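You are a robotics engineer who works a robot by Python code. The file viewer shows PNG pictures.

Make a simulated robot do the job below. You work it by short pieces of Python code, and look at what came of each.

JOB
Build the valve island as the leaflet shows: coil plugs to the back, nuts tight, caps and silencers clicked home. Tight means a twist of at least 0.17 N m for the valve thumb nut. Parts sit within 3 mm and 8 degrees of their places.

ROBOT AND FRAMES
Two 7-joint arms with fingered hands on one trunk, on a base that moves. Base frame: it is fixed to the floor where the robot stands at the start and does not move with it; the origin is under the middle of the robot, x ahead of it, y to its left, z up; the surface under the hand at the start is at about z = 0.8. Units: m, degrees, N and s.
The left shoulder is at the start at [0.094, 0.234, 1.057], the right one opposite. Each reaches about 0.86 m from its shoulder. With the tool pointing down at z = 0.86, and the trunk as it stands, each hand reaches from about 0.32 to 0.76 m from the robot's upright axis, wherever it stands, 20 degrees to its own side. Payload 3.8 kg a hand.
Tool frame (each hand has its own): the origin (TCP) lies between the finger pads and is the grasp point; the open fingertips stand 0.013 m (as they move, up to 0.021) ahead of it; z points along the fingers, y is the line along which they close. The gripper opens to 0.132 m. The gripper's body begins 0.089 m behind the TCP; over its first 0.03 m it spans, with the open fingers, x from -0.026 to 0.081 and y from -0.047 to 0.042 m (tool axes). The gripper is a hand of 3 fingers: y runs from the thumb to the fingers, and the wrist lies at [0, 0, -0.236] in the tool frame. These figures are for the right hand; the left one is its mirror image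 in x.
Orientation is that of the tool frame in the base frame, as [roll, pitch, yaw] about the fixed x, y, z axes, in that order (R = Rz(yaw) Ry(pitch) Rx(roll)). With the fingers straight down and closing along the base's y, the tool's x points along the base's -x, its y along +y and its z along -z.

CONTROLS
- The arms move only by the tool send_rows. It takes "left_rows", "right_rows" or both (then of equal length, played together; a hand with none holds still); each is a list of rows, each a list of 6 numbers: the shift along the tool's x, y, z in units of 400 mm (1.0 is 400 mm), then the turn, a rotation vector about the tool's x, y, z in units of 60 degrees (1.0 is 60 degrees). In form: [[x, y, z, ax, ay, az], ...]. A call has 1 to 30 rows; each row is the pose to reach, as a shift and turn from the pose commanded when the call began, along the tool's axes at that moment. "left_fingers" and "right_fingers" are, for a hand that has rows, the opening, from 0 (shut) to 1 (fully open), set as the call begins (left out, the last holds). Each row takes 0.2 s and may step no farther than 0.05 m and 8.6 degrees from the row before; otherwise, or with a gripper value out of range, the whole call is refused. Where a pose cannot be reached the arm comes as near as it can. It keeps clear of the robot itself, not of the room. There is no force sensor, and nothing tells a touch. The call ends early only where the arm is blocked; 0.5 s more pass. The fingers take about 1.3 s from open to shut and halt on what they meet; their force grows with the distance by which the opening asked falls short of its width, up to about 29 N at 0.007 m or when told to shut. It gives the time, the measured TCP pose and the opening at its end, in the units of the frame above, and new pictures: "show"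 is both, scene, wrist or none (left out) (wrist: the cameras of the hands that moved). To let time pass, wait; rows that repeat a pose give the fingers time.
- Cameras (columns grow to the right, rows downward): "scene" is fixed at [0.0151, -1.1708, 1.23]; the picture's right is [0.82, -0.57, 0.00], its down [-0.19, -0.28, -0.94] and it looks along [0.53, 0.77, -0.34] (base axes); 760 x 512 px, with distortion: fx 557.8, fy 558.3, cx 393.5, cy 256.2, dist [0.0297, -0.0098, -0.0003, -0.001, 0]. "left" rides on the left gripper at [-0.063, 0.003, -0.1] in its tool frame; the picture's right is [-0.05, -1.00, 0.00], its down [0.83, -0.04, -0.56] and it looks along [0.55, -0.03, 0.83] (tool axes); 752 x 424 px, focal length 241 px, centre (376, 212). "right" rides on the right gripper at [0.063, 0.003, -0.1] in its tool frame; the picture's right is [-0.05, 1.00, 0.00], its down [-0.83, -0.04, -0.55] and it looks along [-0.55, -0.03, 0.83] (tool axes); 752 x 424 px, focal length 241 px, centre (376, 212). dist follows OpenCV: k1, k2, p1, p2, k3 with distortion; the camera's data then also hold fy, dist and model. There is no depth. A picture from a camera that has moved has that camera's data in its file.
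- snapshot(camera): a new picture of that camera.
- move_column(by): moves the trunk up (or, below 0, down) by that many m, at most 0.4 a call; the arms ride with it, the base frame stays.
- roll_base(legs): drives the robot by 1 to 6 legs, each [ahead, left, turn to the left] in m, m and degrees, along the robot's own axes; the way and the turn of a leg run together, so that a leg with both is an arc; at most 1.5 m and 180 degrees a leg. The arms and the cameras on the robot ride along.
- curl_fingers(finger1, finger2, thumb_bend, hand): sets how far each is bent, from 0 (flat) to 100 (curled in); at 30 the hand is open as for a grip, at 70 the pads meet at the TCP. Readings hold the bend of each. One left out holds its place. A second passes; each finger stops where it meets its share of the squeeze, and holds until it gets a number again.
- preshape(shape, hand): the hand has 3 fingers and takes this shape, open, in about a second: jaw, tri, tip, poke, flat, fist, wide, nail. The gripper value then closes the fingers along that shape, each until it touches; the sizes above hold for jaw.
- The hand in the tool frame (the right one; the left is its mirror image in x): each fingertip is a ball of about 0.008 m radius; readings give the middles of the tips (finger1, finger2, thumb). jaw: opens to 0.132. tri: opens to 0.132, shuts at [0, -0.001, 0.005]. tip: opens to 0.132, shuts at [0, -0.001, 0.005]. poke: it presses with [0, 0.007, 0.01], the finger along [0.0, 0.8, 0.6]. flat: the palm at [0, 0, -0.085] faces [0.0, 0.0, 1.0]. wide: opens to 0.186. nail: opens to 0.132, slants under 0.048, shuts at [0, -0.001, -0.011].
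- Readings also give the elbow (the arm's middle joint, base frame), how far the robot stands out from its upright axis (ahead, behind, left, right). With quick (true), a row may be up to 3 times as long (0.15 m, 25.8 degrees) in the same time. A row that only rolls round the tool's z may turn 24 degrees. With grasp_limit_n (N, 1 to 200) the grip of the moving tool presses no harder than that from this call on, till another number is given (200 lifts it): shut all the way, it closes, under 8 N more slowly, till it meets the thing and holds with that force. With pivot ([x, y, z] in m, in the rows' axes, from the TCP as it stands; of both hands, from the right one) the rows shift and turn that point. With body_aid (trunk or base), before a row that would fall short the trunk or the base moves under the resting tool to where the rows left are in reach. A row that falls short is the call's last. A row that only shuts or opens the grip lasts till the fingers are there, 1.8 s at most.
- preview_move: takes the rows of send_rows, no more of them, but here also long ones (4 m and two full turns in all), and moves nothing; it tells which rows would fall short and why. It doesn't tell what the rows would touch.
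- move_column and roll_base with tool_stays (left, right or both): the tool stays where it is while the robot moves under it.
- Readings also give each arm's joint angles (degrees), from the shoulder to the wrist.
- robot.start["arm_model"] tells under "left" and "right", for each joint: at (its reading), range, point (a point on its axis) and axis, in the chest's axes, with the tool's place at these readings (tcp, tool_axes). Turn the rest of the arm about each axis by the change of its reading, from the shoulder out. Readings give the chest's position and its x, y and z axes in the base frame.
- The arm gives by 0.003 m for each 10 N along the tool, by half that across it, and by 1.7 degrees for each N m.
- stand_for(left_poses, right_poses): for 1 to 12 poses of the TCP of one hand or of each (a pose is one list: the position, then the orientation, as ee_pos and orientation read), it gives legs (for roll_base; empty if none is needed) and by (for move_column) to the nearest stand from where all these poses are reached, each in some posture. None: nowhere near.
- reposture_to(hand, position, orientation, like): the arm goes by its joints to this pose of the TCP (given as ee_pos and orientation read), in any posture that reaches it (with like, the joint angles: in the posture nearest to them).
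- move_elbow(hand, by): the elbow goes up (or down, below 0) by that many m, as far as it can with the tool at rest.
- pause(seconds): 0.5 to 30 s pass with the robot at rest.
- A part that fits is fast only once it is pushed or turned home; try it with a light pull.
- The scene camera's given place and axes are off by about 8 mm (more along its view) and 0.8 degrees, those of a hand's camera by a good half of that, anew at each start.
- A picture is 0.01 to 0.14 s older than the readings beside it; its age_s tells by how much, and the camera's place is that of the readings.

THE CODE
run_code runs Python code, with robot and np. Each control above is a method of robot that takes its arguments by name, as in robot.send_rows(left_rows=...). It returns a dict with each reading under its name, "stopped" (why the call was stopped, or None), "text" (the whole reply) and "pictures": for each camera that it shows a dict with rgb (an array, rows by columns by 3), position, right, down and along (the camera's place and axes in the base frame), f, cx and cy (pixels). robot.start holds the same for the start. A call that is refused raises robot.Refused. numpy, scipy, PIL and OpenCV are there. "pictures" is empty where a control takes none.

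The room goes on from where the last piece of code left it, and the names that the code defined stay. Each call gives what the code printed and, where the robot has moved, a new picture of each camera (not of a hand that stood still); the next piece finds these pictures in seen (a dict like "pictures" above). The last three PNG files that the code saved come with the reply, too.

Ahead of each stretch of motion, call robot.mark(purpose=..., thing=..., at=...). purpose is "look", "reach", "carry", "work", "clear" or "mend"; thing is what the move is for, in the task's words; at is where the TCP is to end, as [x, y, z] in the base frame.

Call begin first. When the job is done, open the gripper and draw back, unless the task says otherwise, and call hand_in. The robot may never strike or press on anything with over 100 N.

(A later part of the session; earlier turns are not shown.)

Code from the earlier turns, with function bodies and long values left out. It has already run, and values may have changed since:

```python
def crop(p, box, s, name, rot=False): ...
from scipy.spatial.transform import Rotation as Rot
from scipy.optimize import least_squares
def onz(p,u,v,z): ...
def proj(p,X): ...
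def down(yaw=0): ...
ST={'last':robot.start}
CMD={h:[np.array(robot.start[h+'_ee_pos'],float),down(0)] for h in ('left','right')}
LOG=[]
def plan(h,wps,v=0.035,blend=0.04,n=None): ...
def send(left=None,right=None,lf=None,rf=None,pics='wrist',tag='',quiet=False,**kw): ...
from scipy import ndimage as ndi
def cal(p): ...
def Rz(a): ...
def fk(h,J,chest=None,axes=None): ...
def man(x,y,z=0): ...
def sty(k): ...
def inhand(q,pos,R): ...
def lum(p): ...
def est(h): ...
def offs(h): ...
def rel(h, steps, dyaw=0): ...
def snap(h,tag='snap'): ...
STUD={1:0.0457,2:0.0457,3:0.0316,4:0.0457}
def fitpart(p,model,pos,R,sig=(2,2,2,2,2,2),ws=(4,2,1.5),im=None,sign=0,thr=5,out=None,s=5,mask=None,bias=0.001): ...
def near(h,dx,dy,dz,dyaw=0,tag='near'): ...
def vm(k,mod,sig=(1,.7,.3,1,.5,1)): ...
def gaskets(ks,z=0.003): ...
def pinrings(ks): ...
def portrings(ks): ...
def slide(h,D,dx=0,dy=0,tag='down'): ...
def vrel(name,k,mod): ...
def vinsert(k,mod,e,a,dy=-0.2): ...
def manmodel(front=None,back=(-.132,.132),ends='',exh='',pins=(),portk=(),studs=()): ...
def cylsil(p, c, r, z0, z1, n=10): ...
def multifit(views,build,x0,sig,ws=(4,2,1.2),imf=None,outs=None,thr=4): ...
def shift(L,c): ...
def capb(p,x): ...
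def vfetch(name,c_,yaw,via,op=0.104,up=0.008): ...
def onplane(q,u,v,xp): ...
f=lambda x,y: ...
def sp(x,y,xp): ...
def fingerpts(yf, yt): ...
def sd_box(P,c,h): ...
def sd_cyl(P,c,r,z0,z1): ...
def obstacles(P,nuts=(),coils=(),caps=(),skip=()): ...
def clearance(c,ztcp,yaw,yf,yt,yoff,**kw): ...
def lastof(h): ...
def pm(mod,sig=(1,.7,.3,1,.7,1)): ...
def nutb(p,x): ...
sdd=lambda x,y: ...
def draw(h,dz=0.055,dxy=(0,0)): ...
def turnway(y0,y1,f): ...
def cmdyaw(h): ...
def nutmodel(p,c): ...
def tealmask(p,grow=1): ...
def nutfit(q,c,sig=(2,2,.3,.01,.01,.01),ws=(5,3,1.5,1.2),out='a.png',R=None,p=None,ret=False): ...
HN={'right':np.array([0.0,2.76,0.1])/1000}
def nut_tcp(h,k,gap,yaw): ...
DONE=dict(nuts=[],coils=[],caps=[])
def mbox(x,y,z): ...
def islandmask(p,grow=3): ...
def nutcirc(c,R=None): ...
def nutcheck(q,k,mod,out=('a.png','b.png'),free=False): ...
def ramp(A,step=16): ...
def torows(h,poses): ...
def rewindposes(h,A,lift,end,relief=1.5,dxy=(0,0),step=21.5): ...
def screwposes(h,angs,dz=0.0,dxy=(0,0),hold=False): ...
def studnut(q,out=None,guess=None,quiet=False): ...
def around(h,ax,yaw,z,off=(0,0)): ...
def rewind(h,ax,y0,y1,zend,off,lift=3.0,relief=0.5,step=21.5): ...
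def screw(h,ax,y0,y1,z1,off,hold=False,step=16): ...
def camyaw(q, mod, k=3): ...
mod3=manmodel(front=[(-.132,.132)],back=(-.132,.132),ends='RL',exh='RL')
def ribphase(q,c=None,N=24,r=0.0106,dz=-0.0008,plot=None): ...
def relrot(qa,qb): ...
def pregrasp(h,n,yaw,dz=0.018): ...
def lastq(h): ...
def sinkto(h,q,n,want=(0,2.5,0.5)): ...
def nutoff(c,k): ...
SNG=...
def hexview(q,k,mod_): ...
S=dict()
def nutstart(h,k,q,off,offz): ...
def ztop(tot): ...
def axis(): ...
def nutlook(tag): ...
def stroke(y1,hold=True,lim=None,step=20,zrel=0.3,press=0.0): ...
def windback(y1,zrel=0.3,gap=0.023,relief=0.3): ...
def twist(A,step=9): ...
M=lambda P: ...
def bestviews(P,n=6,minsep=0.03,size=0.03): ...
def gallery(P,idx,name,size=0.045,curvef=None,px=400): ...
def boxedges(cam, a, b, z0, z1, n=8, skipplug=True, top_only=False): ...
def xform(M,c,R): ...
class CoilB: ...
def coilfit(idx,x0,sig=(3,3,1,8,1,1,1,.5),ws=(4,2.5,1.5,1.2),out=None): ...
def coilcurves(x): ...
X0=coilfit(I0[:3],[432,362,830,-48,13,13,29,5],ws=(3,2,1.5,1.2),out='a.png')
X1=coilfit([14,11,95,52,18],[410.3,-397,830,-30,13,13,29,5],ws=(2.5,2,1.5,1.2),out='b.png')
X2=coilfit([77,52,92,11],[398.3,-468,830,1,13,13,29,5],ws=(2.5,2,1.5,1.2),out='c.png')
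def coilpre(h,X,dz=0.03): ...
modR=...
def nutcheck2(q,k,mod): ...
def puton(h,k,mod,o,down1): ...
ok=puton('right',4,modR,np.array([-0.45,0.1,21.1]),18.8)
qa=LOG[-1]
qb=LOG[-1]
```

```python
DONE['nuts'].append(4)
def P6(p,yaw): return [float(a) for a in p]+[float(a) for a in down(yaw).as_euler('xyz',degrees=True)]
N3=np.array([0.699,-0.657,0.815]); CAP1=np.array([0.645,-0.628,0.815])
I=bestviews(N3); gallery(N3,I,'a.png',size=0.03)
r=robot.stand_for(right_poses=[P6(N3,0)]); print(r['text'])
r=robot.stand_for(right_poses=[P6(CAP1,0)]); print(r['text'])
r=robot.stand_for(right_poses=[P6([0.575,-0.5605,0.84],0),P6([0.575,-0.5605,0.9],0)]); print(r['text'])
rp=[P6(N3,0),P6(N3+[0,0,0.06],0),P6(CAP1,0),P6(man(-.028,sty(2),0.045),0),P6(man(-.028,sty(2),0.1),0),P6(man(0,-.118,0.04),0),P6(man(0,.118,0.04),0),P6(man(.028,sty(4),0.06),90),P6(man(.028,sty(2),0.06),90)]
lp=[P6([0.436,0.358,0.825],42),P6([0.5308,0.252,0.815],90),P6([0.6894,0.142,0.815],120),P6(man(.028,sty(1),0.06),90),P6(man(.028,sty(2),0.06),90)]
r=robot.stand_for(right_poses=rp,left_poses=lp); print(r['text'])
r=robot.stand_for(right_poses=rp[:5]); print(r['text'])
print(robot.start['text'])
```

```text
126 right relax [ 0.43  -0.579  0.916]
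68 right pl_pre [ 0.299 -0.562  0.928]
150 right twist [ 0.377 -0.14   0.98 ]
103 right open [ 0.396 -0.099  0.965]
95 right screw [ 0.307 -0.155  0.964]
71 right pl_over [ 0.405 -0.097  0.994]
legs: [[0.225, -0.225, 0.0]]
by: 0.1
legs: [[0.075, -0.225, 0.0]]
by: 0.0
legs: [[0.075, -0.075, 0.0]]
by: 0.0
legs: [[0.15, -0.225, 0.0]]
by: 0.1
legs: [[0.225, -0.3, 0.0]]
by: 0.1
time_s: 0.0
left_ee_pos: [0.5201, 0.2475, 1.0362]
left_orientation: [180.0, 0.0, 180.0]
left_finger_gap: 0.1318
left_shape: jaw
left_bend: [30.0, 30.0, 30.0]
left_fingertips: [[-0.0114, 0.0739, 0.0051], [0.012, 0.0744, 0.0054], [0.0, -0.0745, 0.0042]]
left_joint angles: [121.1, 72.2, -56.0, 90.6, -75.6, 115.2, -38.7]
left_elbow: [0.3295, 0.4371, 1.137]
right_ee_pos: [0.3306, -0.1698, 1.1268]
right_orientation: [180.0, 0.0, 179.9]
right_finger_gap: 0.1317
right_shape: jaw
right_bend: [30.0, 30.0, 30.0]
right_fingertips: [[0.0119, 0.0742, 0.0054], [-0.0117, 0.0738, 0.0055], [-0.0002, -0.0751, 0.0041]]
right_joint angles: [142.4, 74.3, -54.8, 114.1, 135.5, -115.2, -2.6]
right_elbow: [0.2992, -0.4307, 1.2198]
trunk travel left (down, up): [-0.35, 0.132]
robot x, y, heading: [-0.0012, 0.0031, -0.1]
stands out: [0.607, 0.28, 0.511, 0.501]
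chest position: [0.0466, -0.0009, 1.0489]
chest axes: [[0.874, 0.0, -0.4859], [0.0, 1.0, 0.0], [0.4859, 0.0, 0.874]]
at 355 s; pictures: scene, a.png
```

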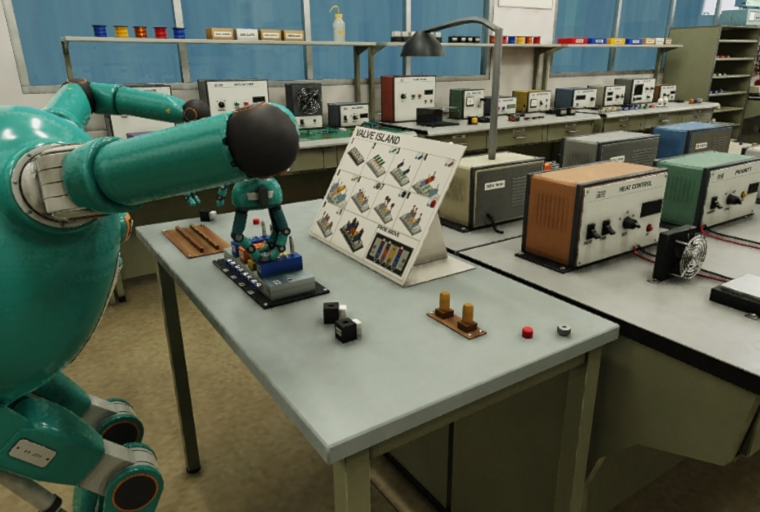

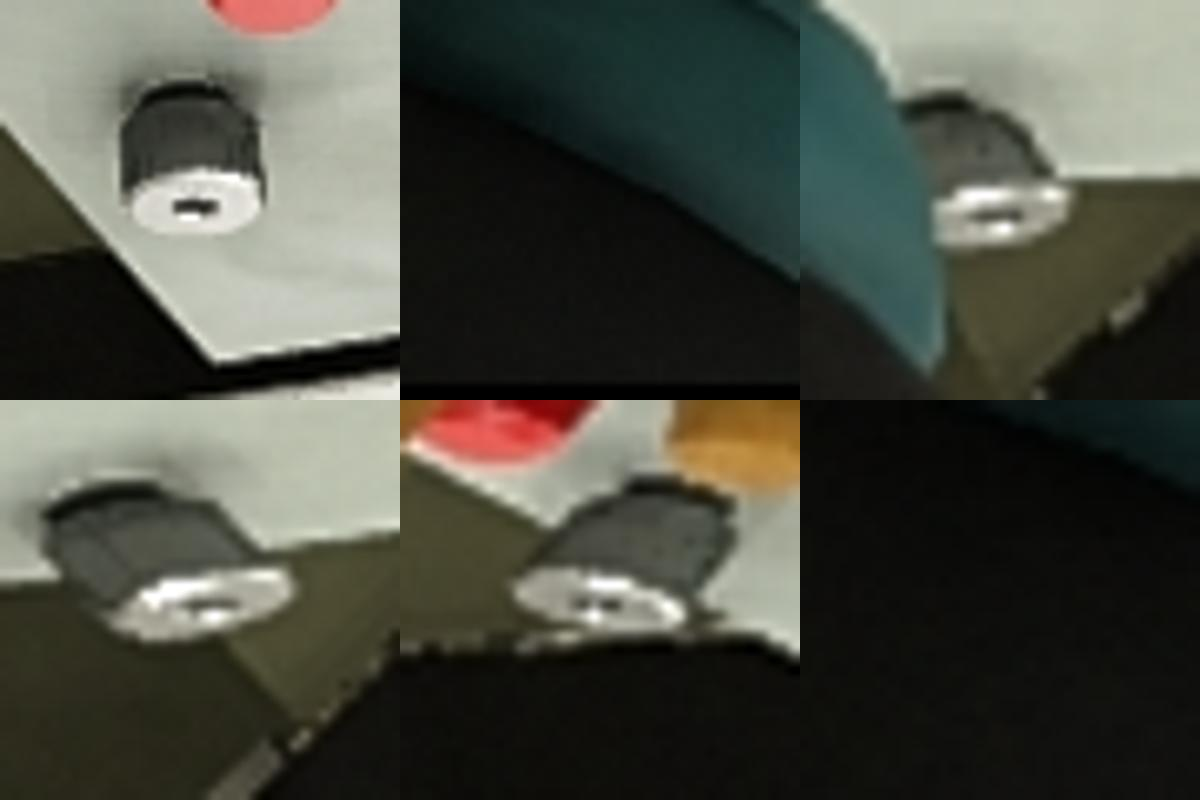

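```python
q=[x for x in LOG if x['cam']=='right' and x['tag']=='screw'][-2]; p=cal(q)
print([np.round(onz(p,u,v,0.801),3) for u,v in ((20,268),(700,264))])
sc=seen['scene']; print({k:(v if k!='rgb' else 0) for k,v in sc.items()})
print('table corners',[np.round(onz(sc,u,v,0.801),3) for u,v in ((327,447),(136,226),(619,321))])
print('leg foot',np.round(onz(sc,193,471,0.0),3))
crop(sc,(0,90,380,512),2.6,'a.png'); crop(q,(0,200,752,424),2,'b.png')
```

```text
[array([0.256, 0.172, 0.801]), array([ 0.249, -0.542,  0.801])]
{'position': array([ 0.0151, -1.1708,  1.23  ]), 'right': array([ 0.8227, -0.5684,  0.    ]), 'down': array([-0.1927, -0.2789, -0.9408]), 'along': array([ 0.5348,  0.774 , -0.3389]), 'f': 557.8, 'cx': 393.5, 'cy': 256.2, 'fy': 558.3, 'dist': array([ 0.0297, -0.0098, -0.0003, -0.001 ,  0.    ]), 'model': 'radial', 'age_s': 0.049, 'rgb': 0}
table corners [array([ 0.257, -0.685,  0.801]), array([0.265, 0.39 , 0.801]), array([ 0.824, -0.679,  0.801])]
leg foot [0.311 0.362 0.   ]
at 355 s; pictures: a.png, b.png
```

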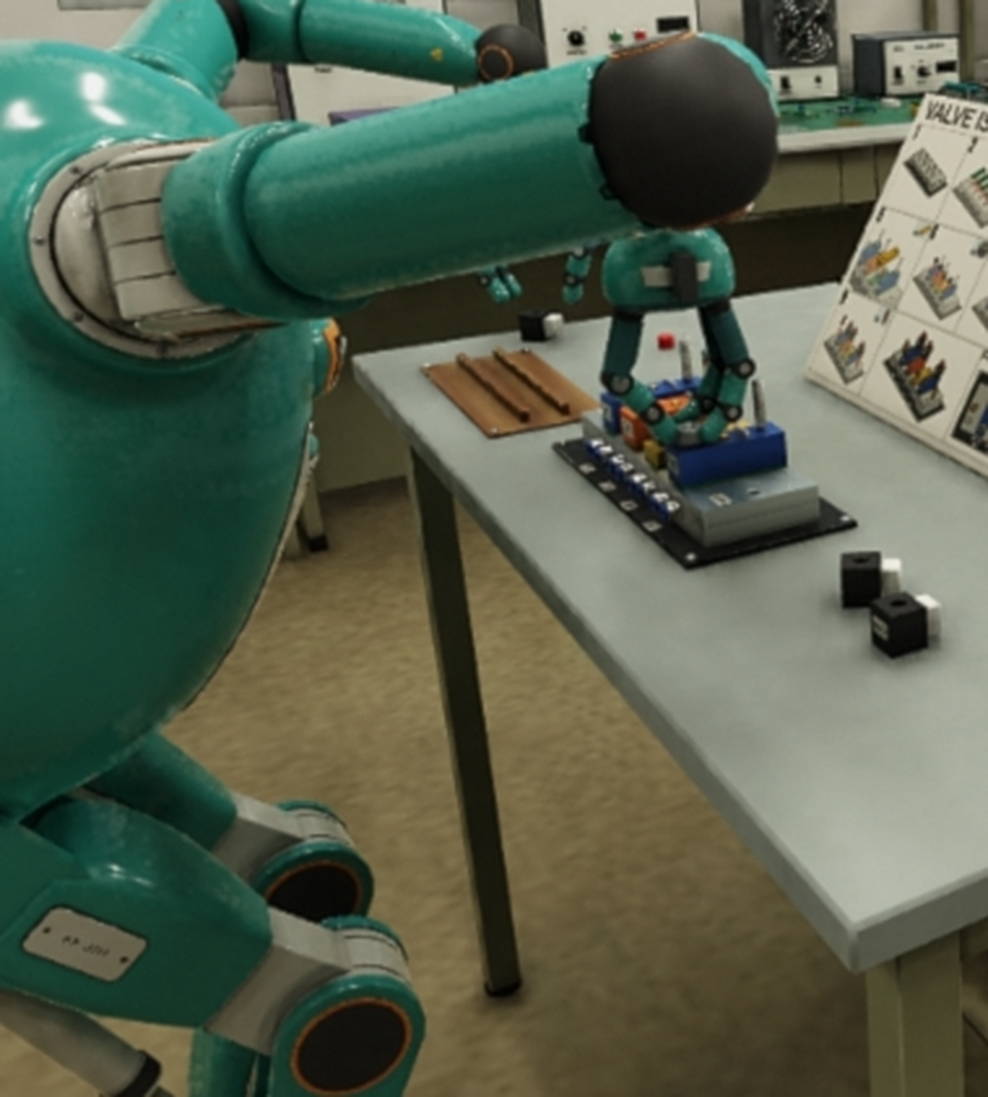

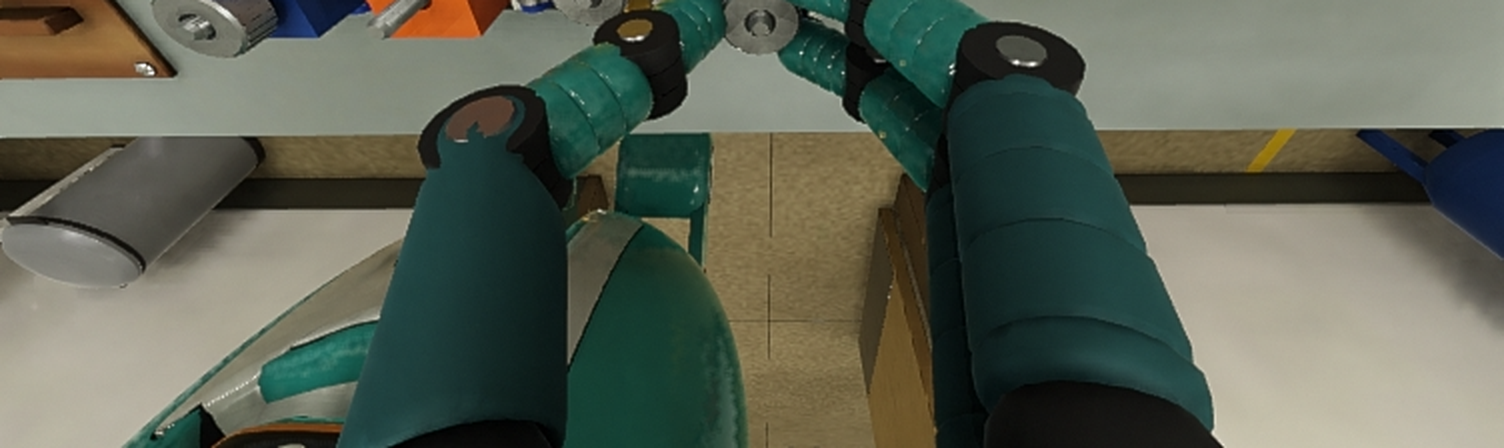

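```python
def ony(p,u,v,y):
    a=onz(p,u,v,0.0)-p['position']; return p['position']+a*(y-p['position'][1])/a[1]
for nm,(u,v),y in (('chest',(345,350),0),('belly',(300,490),-0.02),('belly2',(250,620),-0.03),('knee',(425,1020),-0.12)):
    print(nm,np.round(ony(sc,u/2.6,90+v/2.6,y),3))
am=robot.start['arm_model']['right']; print(am)
```

```text
chest [0.197 0.    0.912]
belly [ 0.148 -0.02   0.815]
belly2 [ 0.098 -0.03   0.725]
knee [ 0.158 -0.12   0.388]
{'at': [142.41, 74.3, -54.79, 114.07, 135.48, -115.17, -2.6], 'range': [[-66.0, 170.0], [-23.0, 147.0], [-147.0, 147.0], [2.0, 144.0], [-164.0, 164.0], [-115.0, 115.0], [-172.0, 172.0]], 'point': [[0.02, -0.1739, 0.0], [0.0324, -0.2321, 0.0349], [0.0645, -0.2974, 0.0987], [0.1381, -0.4294, 0.2689], [0.1304, -0.3533, 0.3328], [0.0959, -0.1703, 0.4122], [0.1226, -0.1703, 0.3641]], 'axis': [[0.0, -0.9553, 0.2955], [0.7924, -0.1803, -0.5827], [0.3312, -0.6751, 0.6592], [-0.9428, -0.2652, 0.2021], [-0.1702, 0.9039, 0.3925], [0.8733, -0.0462, 0.485], [0.4856, 0.0006, -0.8742]], 'slides': [False, False, False, False, False, False, False], 'tcp': [0.2107, -0.1702, 0.2056], 'tool_axes': [[-0.8742, 0.0009, -0.4856], [0.0005, 1.0, 0.0009], [0.4856, 0.0006, -0.8742]]}
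at 355 s; pictures: none, as the robot has not moved
```

```python
rd=ST['last']; CP=np.array([0.047,0,1.049]); CA=rd['chest axes']
def ik(h,P,yaw,base,q0):
    rg=np.array(robot.start['arm_model'][h]['range']); R=down(yaw); q0=np.array(q0,float); cp=CP+[base[0],base[1],0]
    def f(q):
        p,M=fk(h,q,cp,CA); return np.r_[(p-P)*1000,np.degrees((Rot.from_matrix(M)*R.inv()).as_rotvec())*3,(q-q0)[:6]*0.01]
    s=least_squares(f,np.clip(q0,rg[:,0]+3.1,rg[:,1]-3.1),bounds=(rg[:,0]+3,rg[:,1]-3)); return np.round(s.x),round(float(np.linalg.norm(s.fun[:6])),1)
qR=[95,99,-76,69,106,-80,-60]; qM=[112,75,-68,135,101,-88,0]; qL=[135,34,-85,107,-72,78,100]; qL2=[113,102,-84,119,-78,81,0]
for base in ((0.04,-0.25),(0.04,-0.30),(0.05,-0.34)):
    print(base)
    for nm,h,P,yaw,q0 in (('nut3','right',N3,-20,qR),('nut3 up','right',N3+[0,0,.07],-20,qR),('cap1','right',CAP1,-20,qR),('st2','right',man(-.028,sty(2),.045),40,qM),('st2 hi','right',man(-.028,sty(2),.11),40,qM),('tube4','right',man(.034,sty(4),.052),90,qM),('tube2','right',man(.034,sty(2),.052),90,qM),('coil1','right',np.array([.416,-.4,.825]),59,qM),('coil2','right',np.array([.405,-.468,.825]),90,qM),('exhL','right',man(0,.118,.04),60,qM),('exhR','right',man(0,-.118,.04),60,qM),
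        ('coil0','left',np.array([.436,.358,.825]),42,qL2),('cap0','left',np.array([.531,.252,.815]),90,qL2),('cap2','left',np.array([.689,.142,.815]),130,qL2),('tube1','left',man(.034,sty(1),.052),90,qL2),('tube2','left',man(.034,sty(2),.052),90,qL2)):
        print('  ',nm,h,*ik(h,P,yaw,base,q0))
```

```text
(0.04, -0.25)
   nut3 right [109.  64. -80.  48.  98. -86. -62.] 0.0
   nut3 up right [116.  65. -80.  46.  98. -94. -63.] 0.0
   cap1 right [106.  75. -77.  74.  97. -84. -47.] 0.0
   st2 right [129.  19. -73. 100.  99. -90. -21.] 0.0
   st2 hi right [136.  21. -69.  97. 106. -94. -22.] 0.0
   tube4 right [124.  37. -72. 109. 100. -92. -81.] 0.0
   tube2 right [129.  21. -74.  90.  99. -92. -82.] 0.0
   coil1 right [108.  71. -72. 135.  93. -86. -61.] 0.0
   coil2 right [ 104.   86.  -71.  139.   94.  -83. -102.] 0.0
   exhL right [133.   3. -74.  72.  98. -91. -53.] 0.0
   exhR right [121.  44. -72. 122.  99. -91. -45.] 0.0
   coil0 left [105. 117. -95.  90. -72.  73. -55.] 0.0
   cap0 left [106. 101. -89.  91. -76.  76.  12.] 0.0
   cap2 left [112.  67. -86.  55. -78.  83.  52.] 0.0
   tube1 left [123.  80. -79. 131. -75.  85.  77.] 0.0
   tube2 left [125.  71. -79. 129. -75.  85.  85.] 0.0
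(0.04, -0.3)
   nut3 right [110.  63. -80.  55.  97. -86. -54.] 0.0
   nut3 up right [116.  64. -79.  53.  98. -93. -55.] 0.0
   cap1 right [107.  72. -77.  78.  96. -85. -40.] 0.0
   st2 right [131.  11. -74.  89.  99. -90. -24.] 0.0
   st2 hi right [138.  12. -70.  85. 105. -94. -26.] 0.0
   tube4 right [127.  29. -73. 100.  99. -92. -81.] 0.0
   tube2 right [131.  12. -74.  78.  99. -92. -85.] 0.0
   coil1 right [111.  61. -73. 131.  93. -87. -54.] 0.0
   coil2 right [107.  75. -71. 138.  93. -85. -93.] 0.0
   exhL right [136.  -7. -74.  54.  98. -91. -60.] 0.0
   exhR right [124.  35. -73. 114.  99. -90. -44.] 0.0
   coil0 left [104. 114. -96.  78. -68.  74. -65.] 0.0
   cap0 left [105. 101. -90.  82. -74.  76.   2.] 0.0
   cap2 left [110.  68. -86.  47. -77.  84.  43.] 0.0
   tube1 left [121.  90. -79. 132. -75.  85.  69.] 0.0
   tube2 left [123.  81. -79. 131. -75.  85.  77.] 0.0
(0.05, -0.34)
   nut3 right [110.  63. -79.  62.  97. -86. -46.] 0.0
   nut3 up right [117.  64. -78.  61.  98. -93. -47.] 0.0
   cap1 right [108.  70. -77.  83.  96. -85. -33.] 0.0
   st2 right [134.   4. -74.  79.  99. -90. -25.] 0.0
   st2 hi right [140.   5. -70.  76. 105. -94. -27.] 0.0
   tube4 right [129.  22. -74.  94.  99. -91. -80.] 0.0
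   tube2 right [133.   4. -74.  68.  99. -92. -87.] 0.0
   coil1 right [113.  53. -74. 129.  92. -88. -48.] 0.0
   coil2 right [109.  67. -72. 137.  93. -87. -85.] 0.0
   exhL right [140. -19. -72.  33.  99. -92. -68.] 0.0
   exhR right [126.  28. -73. 109.  99. -90. -42.] 0.0
   coil0 left [102. 113. -98.  68. -64.  74. -74.] 0.0
   cap0 left [103. 102. -91.  76. -72.  76.  -6.] 0.0
   cap2 left [109.  69. -86.  43. -76.  84.  37.] 0.0
   tube1 left [119.  98. -79. 133. -75.  85.  62.] 0.0
   tube2 left [121.  89. -79. 134. -75.  85.  71.] 0.0
at 355 s; pictures: none, as the robot has not moved
```

```python
pr=[tuple(CMD['right'])]+rel('right',[(0,0.6,4),(0,0.6,14),(0,0,36),(0,0,56),(0,0,66)])
robot.mark(purpose='clear',thing='thumb nut',at=list(pr[-1][0]))
r=send(right=pr,rf=0.027,grasp_limit_n=12,tag='n_off'); print(r['right_fingertips'])
q=LOG[-1]; crop(q,(280,40,540,260),5,'a.png')
def ribat(q,k):
    e,sd,pc=camyaw(q,mod3); c=man(-.028,sty(k),STUD[k]-0.003); p=pc
    c,R,i=fitpart(p,nutmodel(p,c),c,Rz(0),sig=(1,1,.3,.01,.01,.01),ws=(3,1.5,1.2),im=lum(p),sign=-1,thr=10,mask=tealmask(p,1),bias=.3)
    a=np.radians(np.arange(0,360,1.)); uv=proj(p,c+np.stack([.0106*np.cos(a),.0106*np.sin(a),np.full_like(a,-.0008)],1))
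    v=ndi.map_coordinates(lum(p),[uv[:,1],uv[:,0]],order=1); v-=ndi.uniform_filter1d(v,15,mode='wrap'); f=(v*np.exp(24j*a)).mean(); return round(np.degrees(np.angle(f))/24%15,2),round(abs(f),1),np.round(nutoff(c,k),1)
print('st4',ribat(q,4),'st3',ribat(q,3))
```

```text
right pos [ 0.3702 -0.2113  0.9453] ori [-180.0, -0.1, 85.4] err mm [-0.2 -1.9  1.1] deg [ 0.1  -0.01 -0.1 ] gap 0.0276 J [125.5, 87.8, -70.3, 132.6, 114.7, -92.9, 79.3]
t 357.0 stopped None chest [0.0467, 0.0001, 1.0467]
[[0.0126, 0.0209, 0.0052], [-0.0121, 0.0224, 0.0051], [0.0009, -0.0234, 0.0035]]
st4 (np.float64(14.22), np.float64(6.4), array([  0.2,   0.6, -16.7])) st3 (np.float64(5.28), np.float64(18.0), array([  0. ,   0.4, -16.7]))
at 357 s; pictures: scene, right, a.png
```

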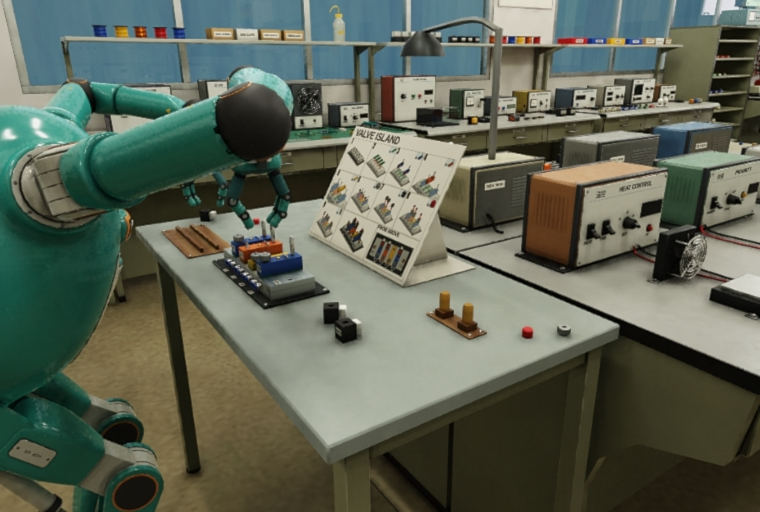

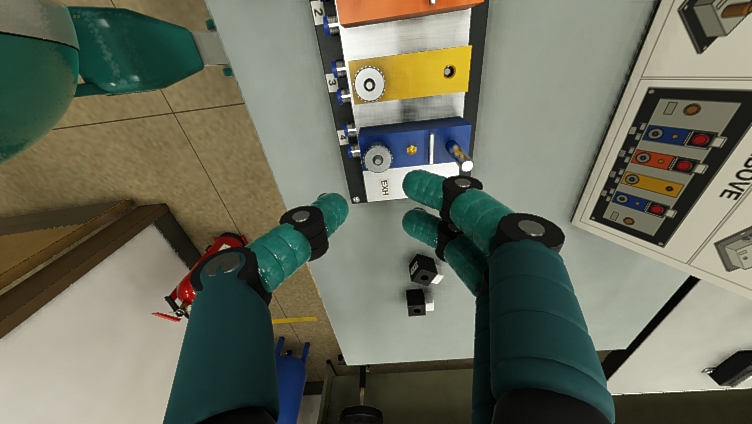

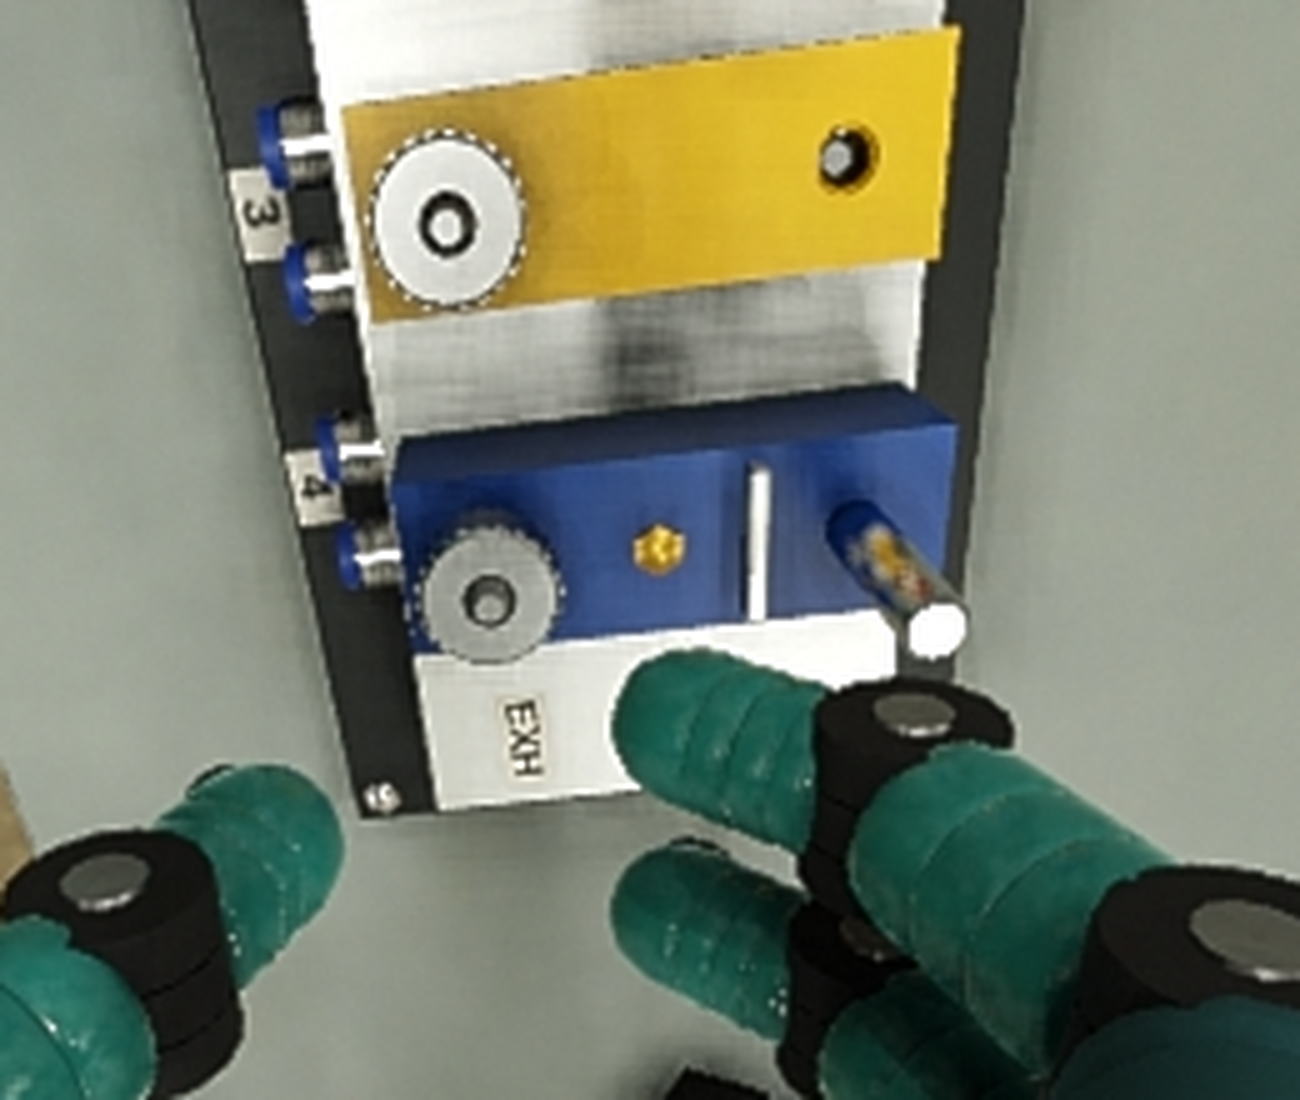

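```python
robot.mark(purpose='reach',thing='thumb nut',at=[float(a) for a in CMD['right'][0]+[0.04,-0.24,0]])
before={h:est(h) for h in('left','right')}
r=robot.roll_base(legs=[[0.04,-0.24,0]],tool_stays='left'); print(r['text']); ST['last']=r
for h in('left','right'): p_,R_=est(h); print(h,np.round((p_-before[h][0])*1000,1),np.round(np.degrees((R_*before[h][1].inv()).as_rotvec()),2))
```

```text
time_s: 362.5
left_ee_pos: [0.4355, 0.3528, 0.8546]
left_orientation: [-179.9, 0.0, -137.6]
left_finger_gap: 0.0593
left_shape: jaw
left_bend: [52.0, 52.0, 52.0]
left_fingertips: [[-0.0119, 0.0379, 0.005], [0.0112, 0.0377, 0.0045], [-0.0003, -0.0384, 0.0033]]
left_joint angles: [101.7, 118.7, -86.5, 91.8, -71.5, 78.1, -52.7]
left_elbow: [0.1442, 0.3009, 1.1424]
right_ee_pos: [0.4122, -0.4538, 0.9445]
right_orientation: [-180.0, -0.1, 85.5]
right_finger_gap: 0.0276
right_shape: jaw
right_bend: [62.0, 62.0, 62.0]
right_fingertips: [[0.0126, 0.0209, 0.0052], [-0.0121, 0.0224, 0.0051], [0.0009, -0.0234, 0.0035]]
right_joint angles: [125.5, 87.8, -70.3, 132.6, 114.7, -92.9, 79.3]
right_elbow: [0.3074, -0.7331, 1.1536]
trunk travel left (down, up): [-0.348, 0.134]
robot x, y, heading: [0.0406, -0.2466, 0.2]
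stands out: [0.465, 0.28, 0.667, 0.555]
chest position: [0.0885, -0.2457, 1.0462]
chest axes: [[0.8726, 0.0027, -0.4884], [-0.003, 1.0, 0.0001], [0.4884, 0.0013, 0.8726]]
left [-0.9 -4.3 -0.5] [-0.02  0.08  0.15]
right [  42.2 -243.7   -0.6] [ 0.   -0.    0.14]
at 362 s; pictures: scene, right, left
```

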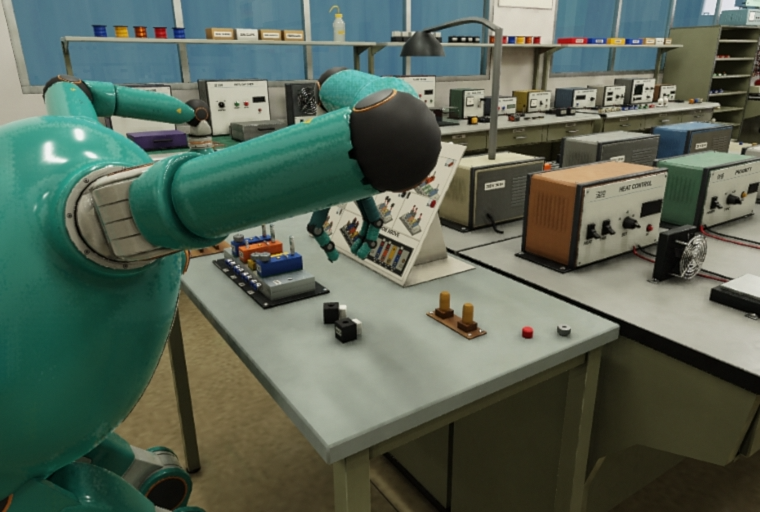

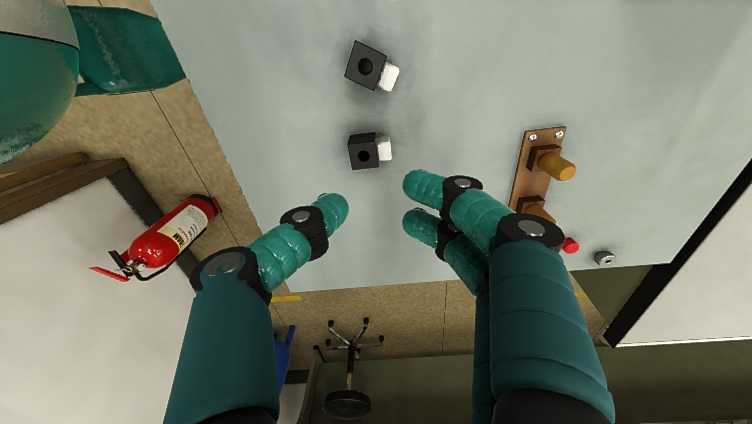

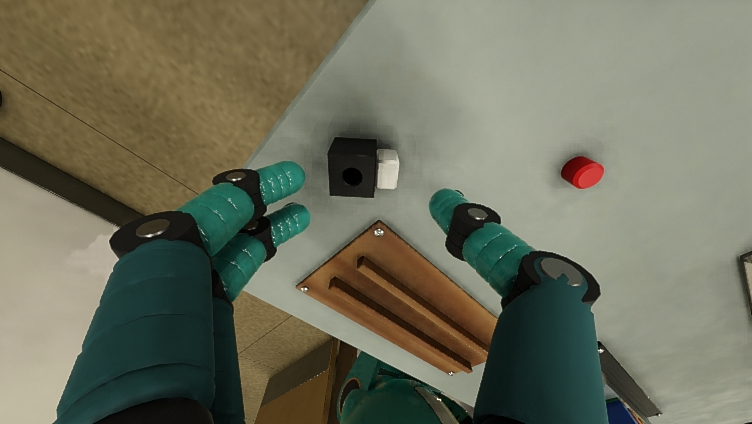

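```python
for h in('left','right'):
    p_,R_=est(h); dy=np.degrees((R_*before[h][1].inv()).as_rotvec())[2]
    CMD[h]=[CMD[h][0]+(p_-before[h][0]),Rz(dy)*CMD[h][1]]; print(h,CMD[h][0],cmdyaw(h),offs(h))
ql=snap('left','stand2'); qr=snap('right','stand2')
Xa=coilfit([qr],X1,sig=(4,4,.1,5,.05,.05,.05,.2),out='a.png'); Xb=coilfit([qr],X2,sig=(4,4,.1,5,.05,.05,.05,.2))
Xc=coilfit([ql],X0,sig=(4,4,.1,5,.05,.05,.05,.2),out='b.png')
pre=[x for x in LOG if x['cam']=='left' and x['tag']=='n_above'][-1]; Xd=coilfit([pre],X0,sig=(4,4,.1,5,.05,.05,.05,.2))
vs=[cal(LOG[126]),cal(LOG[103]),cal(LOG[95])]
x,med,sd=multifit(vs[:1],nutb,np.array([699,-657,801,11,14,9.65,3.8,4.]),(4,4,.1,.05,.1,.05,.05,.5),outs='c.png'); print(x,med,sd)
x2,med,sd=multifit([cal(qr)],nutb,x,(4,4,.1,.05,.1,.05,.05,.5)); print(x2,med,sd)
```

```text
left [0.4352 0.3532 0.853 ] 42.21725214966924 (array([ 0.8436, -0.4499,  1.5654]), array([-0.1053, -0.0754,  0.1996]))
right [ 0.4126 -0.4531  0.9436] -94.36418523941845 (array([-0.2325, -1.4992,  0.5868]), array([ 0.0969, -0.012 , -0.1216]))
[ 410.19 -400.6   829.38  -30.33   12.98   13.19   28.76    5.73] 0.14 [0.1  0.08 0.1  0.61 0.13 0.07 0.05 0.1 ]
[ 397.72 -470.95  830.35   -0.34   12.97   12.99   28.39    5.16] 0.19 [0.1  0.12 0.1  0.72 0.13 0.09 0.05 0.13]
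[430.86 361.5  830.32 -48.12  12.95  13.08  28.8    4.33] 0.19 [0.13 0.12 0.1  0.68 0.05 0.1  0.05 0.21]
[430.49 361.33 830.33 -46.89  12.96  13.06  28.8    4.  ] 0.31 [0.13 0.13 0.11 0.71 0.05 0.11 0.05 0.2 ]
[ 697.9265 -658.0405  800.9837   10.9379   13.9978    9.6489    3.7792    2.396 ] 0.23514622587963868 [0.5095 0.1964 0.1036 0.1081 0.0997 0.0495 0.0613 0.3233]
[ 698.6066 -657.6899  800.9787   10.9051   13.9801    9.6521    3.7691    3.0138] 0.2566515991950401 [0.3142 0.3411 0.1003 0.074  0.1043 0.0499 0.0523 0.4703]
at 362 s; pictures: b.png, t.png, c.png
```

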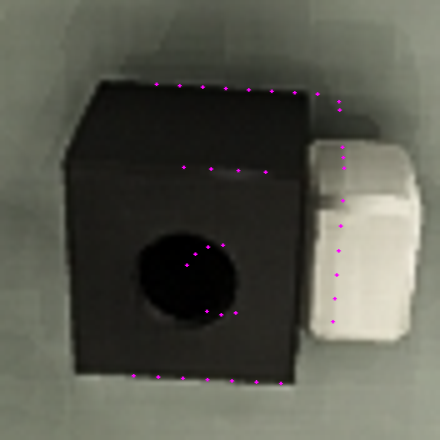

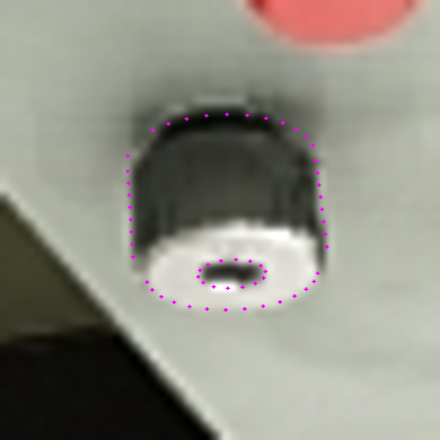

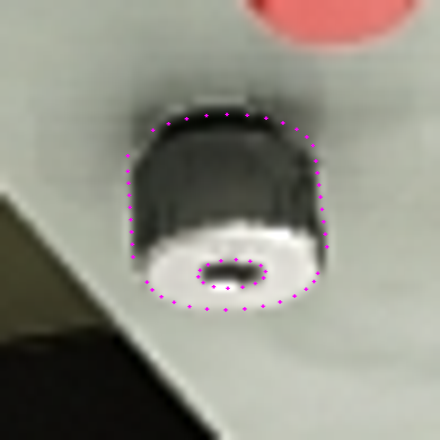

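```python
h='right'; HN[h]=np.array([0,2.5,0])/1000
n3=np.array([0.6986,-0.6577,0.815]); tr=pregrasp(h,n3,-15)
pr=plan(h,[(tr[0]+[-0.04,0.028,0.075],down(-28)),tr],v=0.042,blend=0.04)
for p_,R_ in pr: print(np.round(p_,3),round((R_*down(0).inv()).as_euler('xyz',degrees=True)[2]))
pv=robot.preview_move(right_rows=torows(h,pr)); print(pv['text'])
if 'every row is in reach' in pv['text']:
    robot.mark(purpose='reach',thing='thumb nut',at=list(tr[0]))
    r=send(right=pr,rf=0.034,tag='n_pre'); print(offs(h)); qr=LOG[-1]
    n3=nutfit(qr,n3,sig=(3,3,.5,.01,.01,.01),ws=(8,4,2,1.2),out='b.png'); print(inhand(qr,n3,Rz(0))[0]*1000)
```

```text
[ 0.424 -0.461  0.942] -91
[ 0.446 -0.477  0.939] -85
[ 0.473 -0.497  0.935] -78
[ 0.5   -0.517  0.931] -71
[ 0.528 -0.537  0.927] -63
[ 0.555 -0.557  0.923] -56
[ 0.583 -0.577  0.919] -48
[ 0.61  -0.597  0.915] -41
[ 0.638 -0.616  0.911] -34
[ 0.664 -0.635  0.896] -26
[ 0.678 -0.645  0.872] -22
[ 0.687 -0.652  0.855] -19
[ 0.693 -0.656  0.844] -17
[ 0.696 -0.658  0.838] -16
[ 0.698 -0.659  0.835] -15
[ 0.699 -0.66   0.833] -15
every row is in reach
right fingertips at the last pose, as now bent (base frame): [[0.692, -0.638, 0.829], [0.715, -0.643, 0.829], [0.692, -0.683, 0.83]]
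right pos [ 0.7    -0.6621  0.835 ] ori [-179.8, 0.1, 164.9] err mm [ 1.4 -2.5  1.7] deg [-0.22 -0.04 -0.1 ] gap 0.0337 J [107.8, 65.3, -72.8, 47.2, 93.3, -90.5, -68.2]
t 366.1 stopped None chest [0.0886, -0.2456, 1.0465]
(array([ 1.2566, -2.8535,  0.9395]), array([-0.2229, -0.07  , -0.1226]))
nut [ 0.6995 -0.6582  0.8154] 52 0.12 [ 0.89 -0.47  0.44 -0.   -0.   -0.   -0.07] [0.35 0.12 0.66 0.01 0.01 0.01]
[ 1.2876  3.9558 19.2616]
at 366 s; pictures: scene, right, b.png
```

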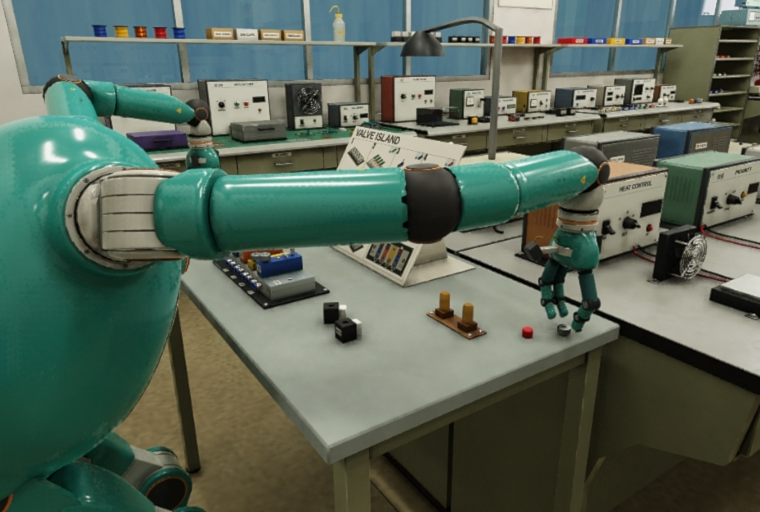

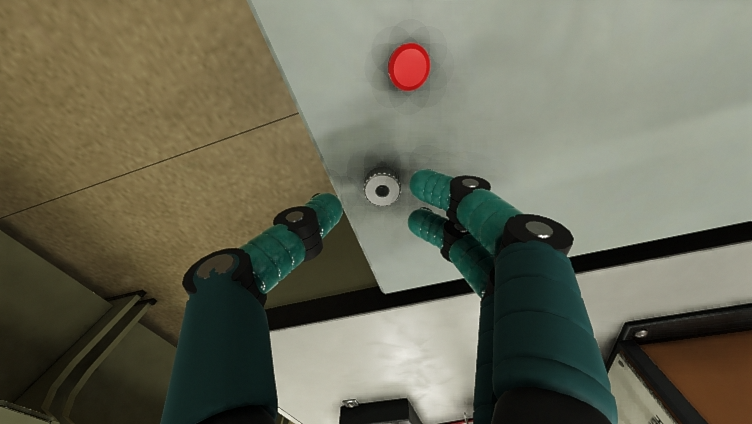

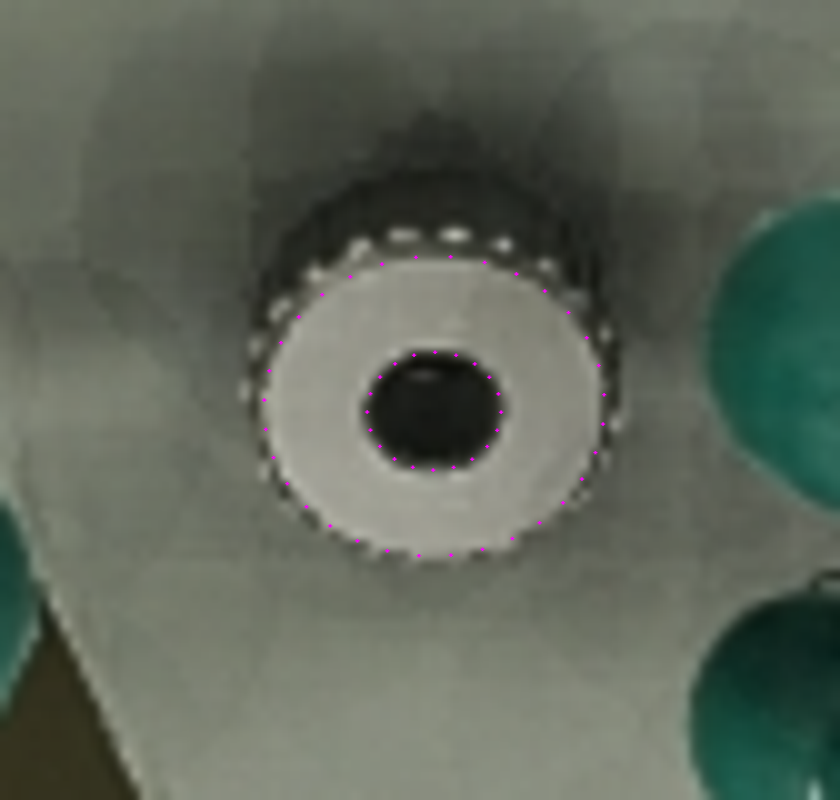

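```python
pr=sinkto('right',qr,n3,want=(0.2,2.7,0.8))
robot.mark(purpose='reach',thing='thumb nut',at=list(pr[-1][0]))
r=send(right=pr,tag='n_at',quiet=True); print(offs('right')); qr=LOG[-1]
n3=nutfit(qr,n3,out=None); b=inhand(qr,n3,Rz(0))[0]*1000; print(b)
if np.abs(b-[0,2.5,0.3]).max()<1.8:
    d=CMD['right'][1].apply(b-[0,2.5,0.3])*0.5
    r=send(right=rel('right',[tuple(d)]),rf=0,grasp_limit_n=12,tag='n_grip'); print(r['right_fingertips']); qr=LOG[-1]
    n3,Rn=nutfit(qr,n3,sig=(2,2,.3,3,3,.01),out='b.png',ret=True); print(inhand(qr,n3,Rz(0))[0]*1000)
```

```text
(array([ 0.6709, -1.3379,  0.5665]), array([-0.1811, -0.1524, -0.0891]))
nut [ 0.6986 -0.6584  0.8155] 52 0.09 [-0.9  -0.25  0.06  0.   -0.   -0.   -0.1 ] [0.19 0.08 0.28 0.01 0.01 0.01]
[-0.0243  1.2729 -0.3233]
right pos [ 0.6977 -0.6582  0.8161] ori [-179.8, 0.1, 164.9] err mm [0.  0.5 0.9] deg [-0.22 -0.04 -0.1 ] gap 0.0123 J [106.0, 65.2, -74.3, 48.8, 94.4, -87.7, -67.1]
t 368.4 stopped None chest [0.0876, -0.2465, 1.0497]
[[0.0119, 0.0116, 0.0067], [-0.0125, 0.0149, 0.0045], [0.0003, -0.0184, 0.005]]
nut [ 0.6988 -0.6587  0.8156] 50 0.11 [ 0.21 -0.29  0.08  0.36 -0.62  0.   -0.06] [0.21 0.09 0.31 1.2  0.99 0.01]
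[-1.0621  0.5997  0.0064]
at 368 s; pictures: scene, right, b.png
```

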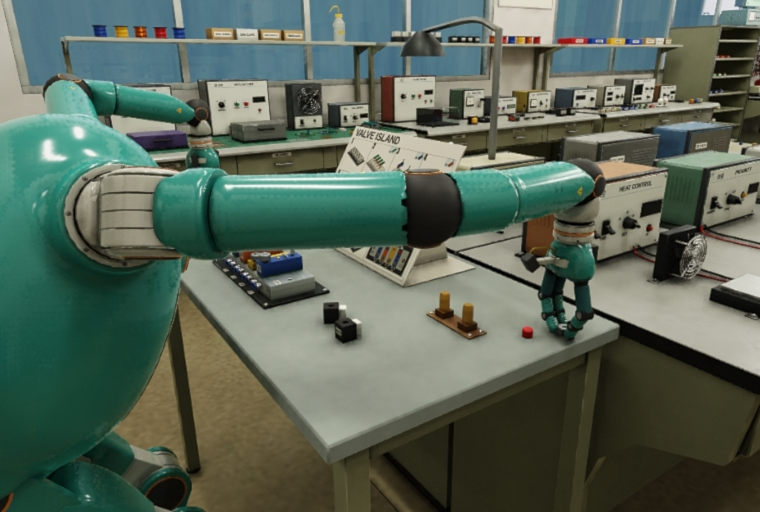

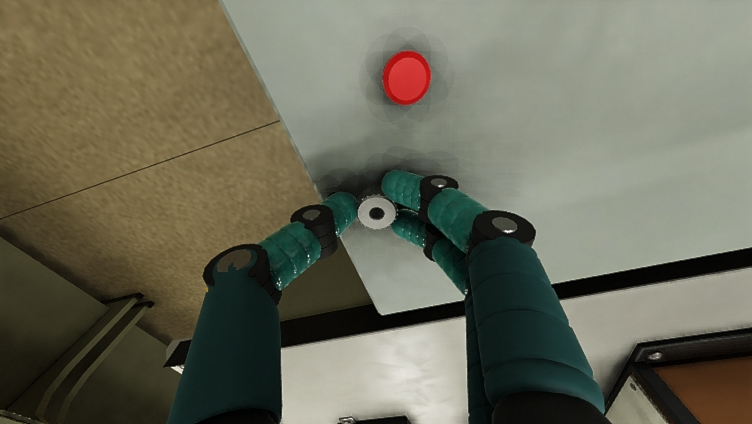

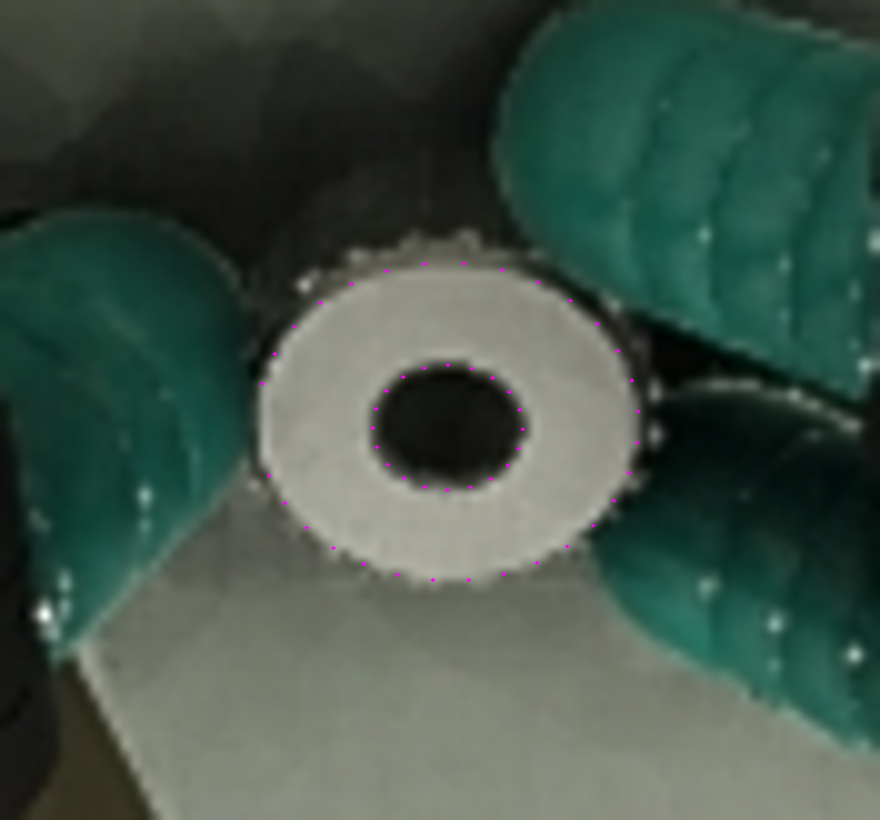

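```python
h='right'; HN[h]=np.array([-1.0,0.8,0.0])/1000
tp,tR=nut_tcp(h,2,0.023,118); tp=tp-np.array([0.3,0.5,0.0])/1000; p0=CMD[h][0]
pr=plan(h,[(p0+[-0.012,0.016,0.075],down(-10)),(np.array([0.46,-0.27,0.945]),down(80)),(tp+[0.004,-0.012,0.032],down(115)),(tp,tR)],v=0.042,blend=0.035)
for p_,R_ in pr: print(np.round(p_,3),round((R_*down(0).inv()).as_euler('xyz',degrees=True)[2]))
pv=robot.preview_move(right_rows=torows(h,pr)); print(pv['text'])
if 'every row is in reach' in pv['text']:
    robot.mark(purpose='carry',thing='thumb nut',at=list(tp))
    r=send(right=pr,tag='n_above'); print(offs(h)); print(r['right_fingertips'])
    q=LOG[-1]; crop(q,(230,60,530,300),4.5,'c.png')
```

```text
[ 0.695 -0.655  0.831] -14
[ 0.69  -0.648  0.863] -12
[ 0.676 -0.626  0.892] -6
[ 0.656 -0.593  0.897] 2
[ 0.636 -0.561  0.902] 10
[ 0.616 -0.528  0.907] 18
[ 0.596 -0.495  0.912] 26
[ 0.576 -0.462  0.917] 34
[ 0.557 -0.43   0.922] 41
[ 0.537 -0.397  0.926] 49
[ 0.517 -0.364  0.931] 57
[ 0.497 -0.331  0.936] 65
[ 0.477 -0.298  0.941] 73
[ 0.458 -0.266  0.945] 81
[ 0.439 -0.233  0.946] 89
[ 0.42  -0.201  0.947] 97
[ 0.401 -0.169  0.948] 105
[ 0.387 -0.144  0.948] 111
[ 0.378 -0.128  0.94 ] 115
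[ 0.375 -0.12   0.929] 117
[ 0.374 -0.117  0.922] 117
[ 0.373 -0.116  0.919] 118
[ 0.373 -0.115  0.917] 118
every row is in reach
right fingertips at the last pose, as now bent (base frame): [[0.368, -0.133, 0.912], [0.354, -0.113, 0.913], [0.388, -0.108, 0.914]]
right pos [ 0.3737 -0.1168  0.9172] ori [179.8, 0.1, -62.2] err mm [ 0.6 -1.7  0.4] deg [-0.01  0.22 -0.2 ] gap 0.0117 J [130.6, 20.8, -67.7, 100.2, 102.0, -95.4, -98.4]
t 373.4 stopped None chest [0.0883, -0.2461, 1.0444]
(array([ 0.3001, -1.9221,  0.4716]), array([ 0.1015,  0.2064, -0.2029]))
[[0.0117, 0.0115, 0.0052], [-0.0125, 0.0149, 0.0045], [-0.0008, -0.0143, 0.0035]]
at 373 s; pictures: scene, right, c.png
```

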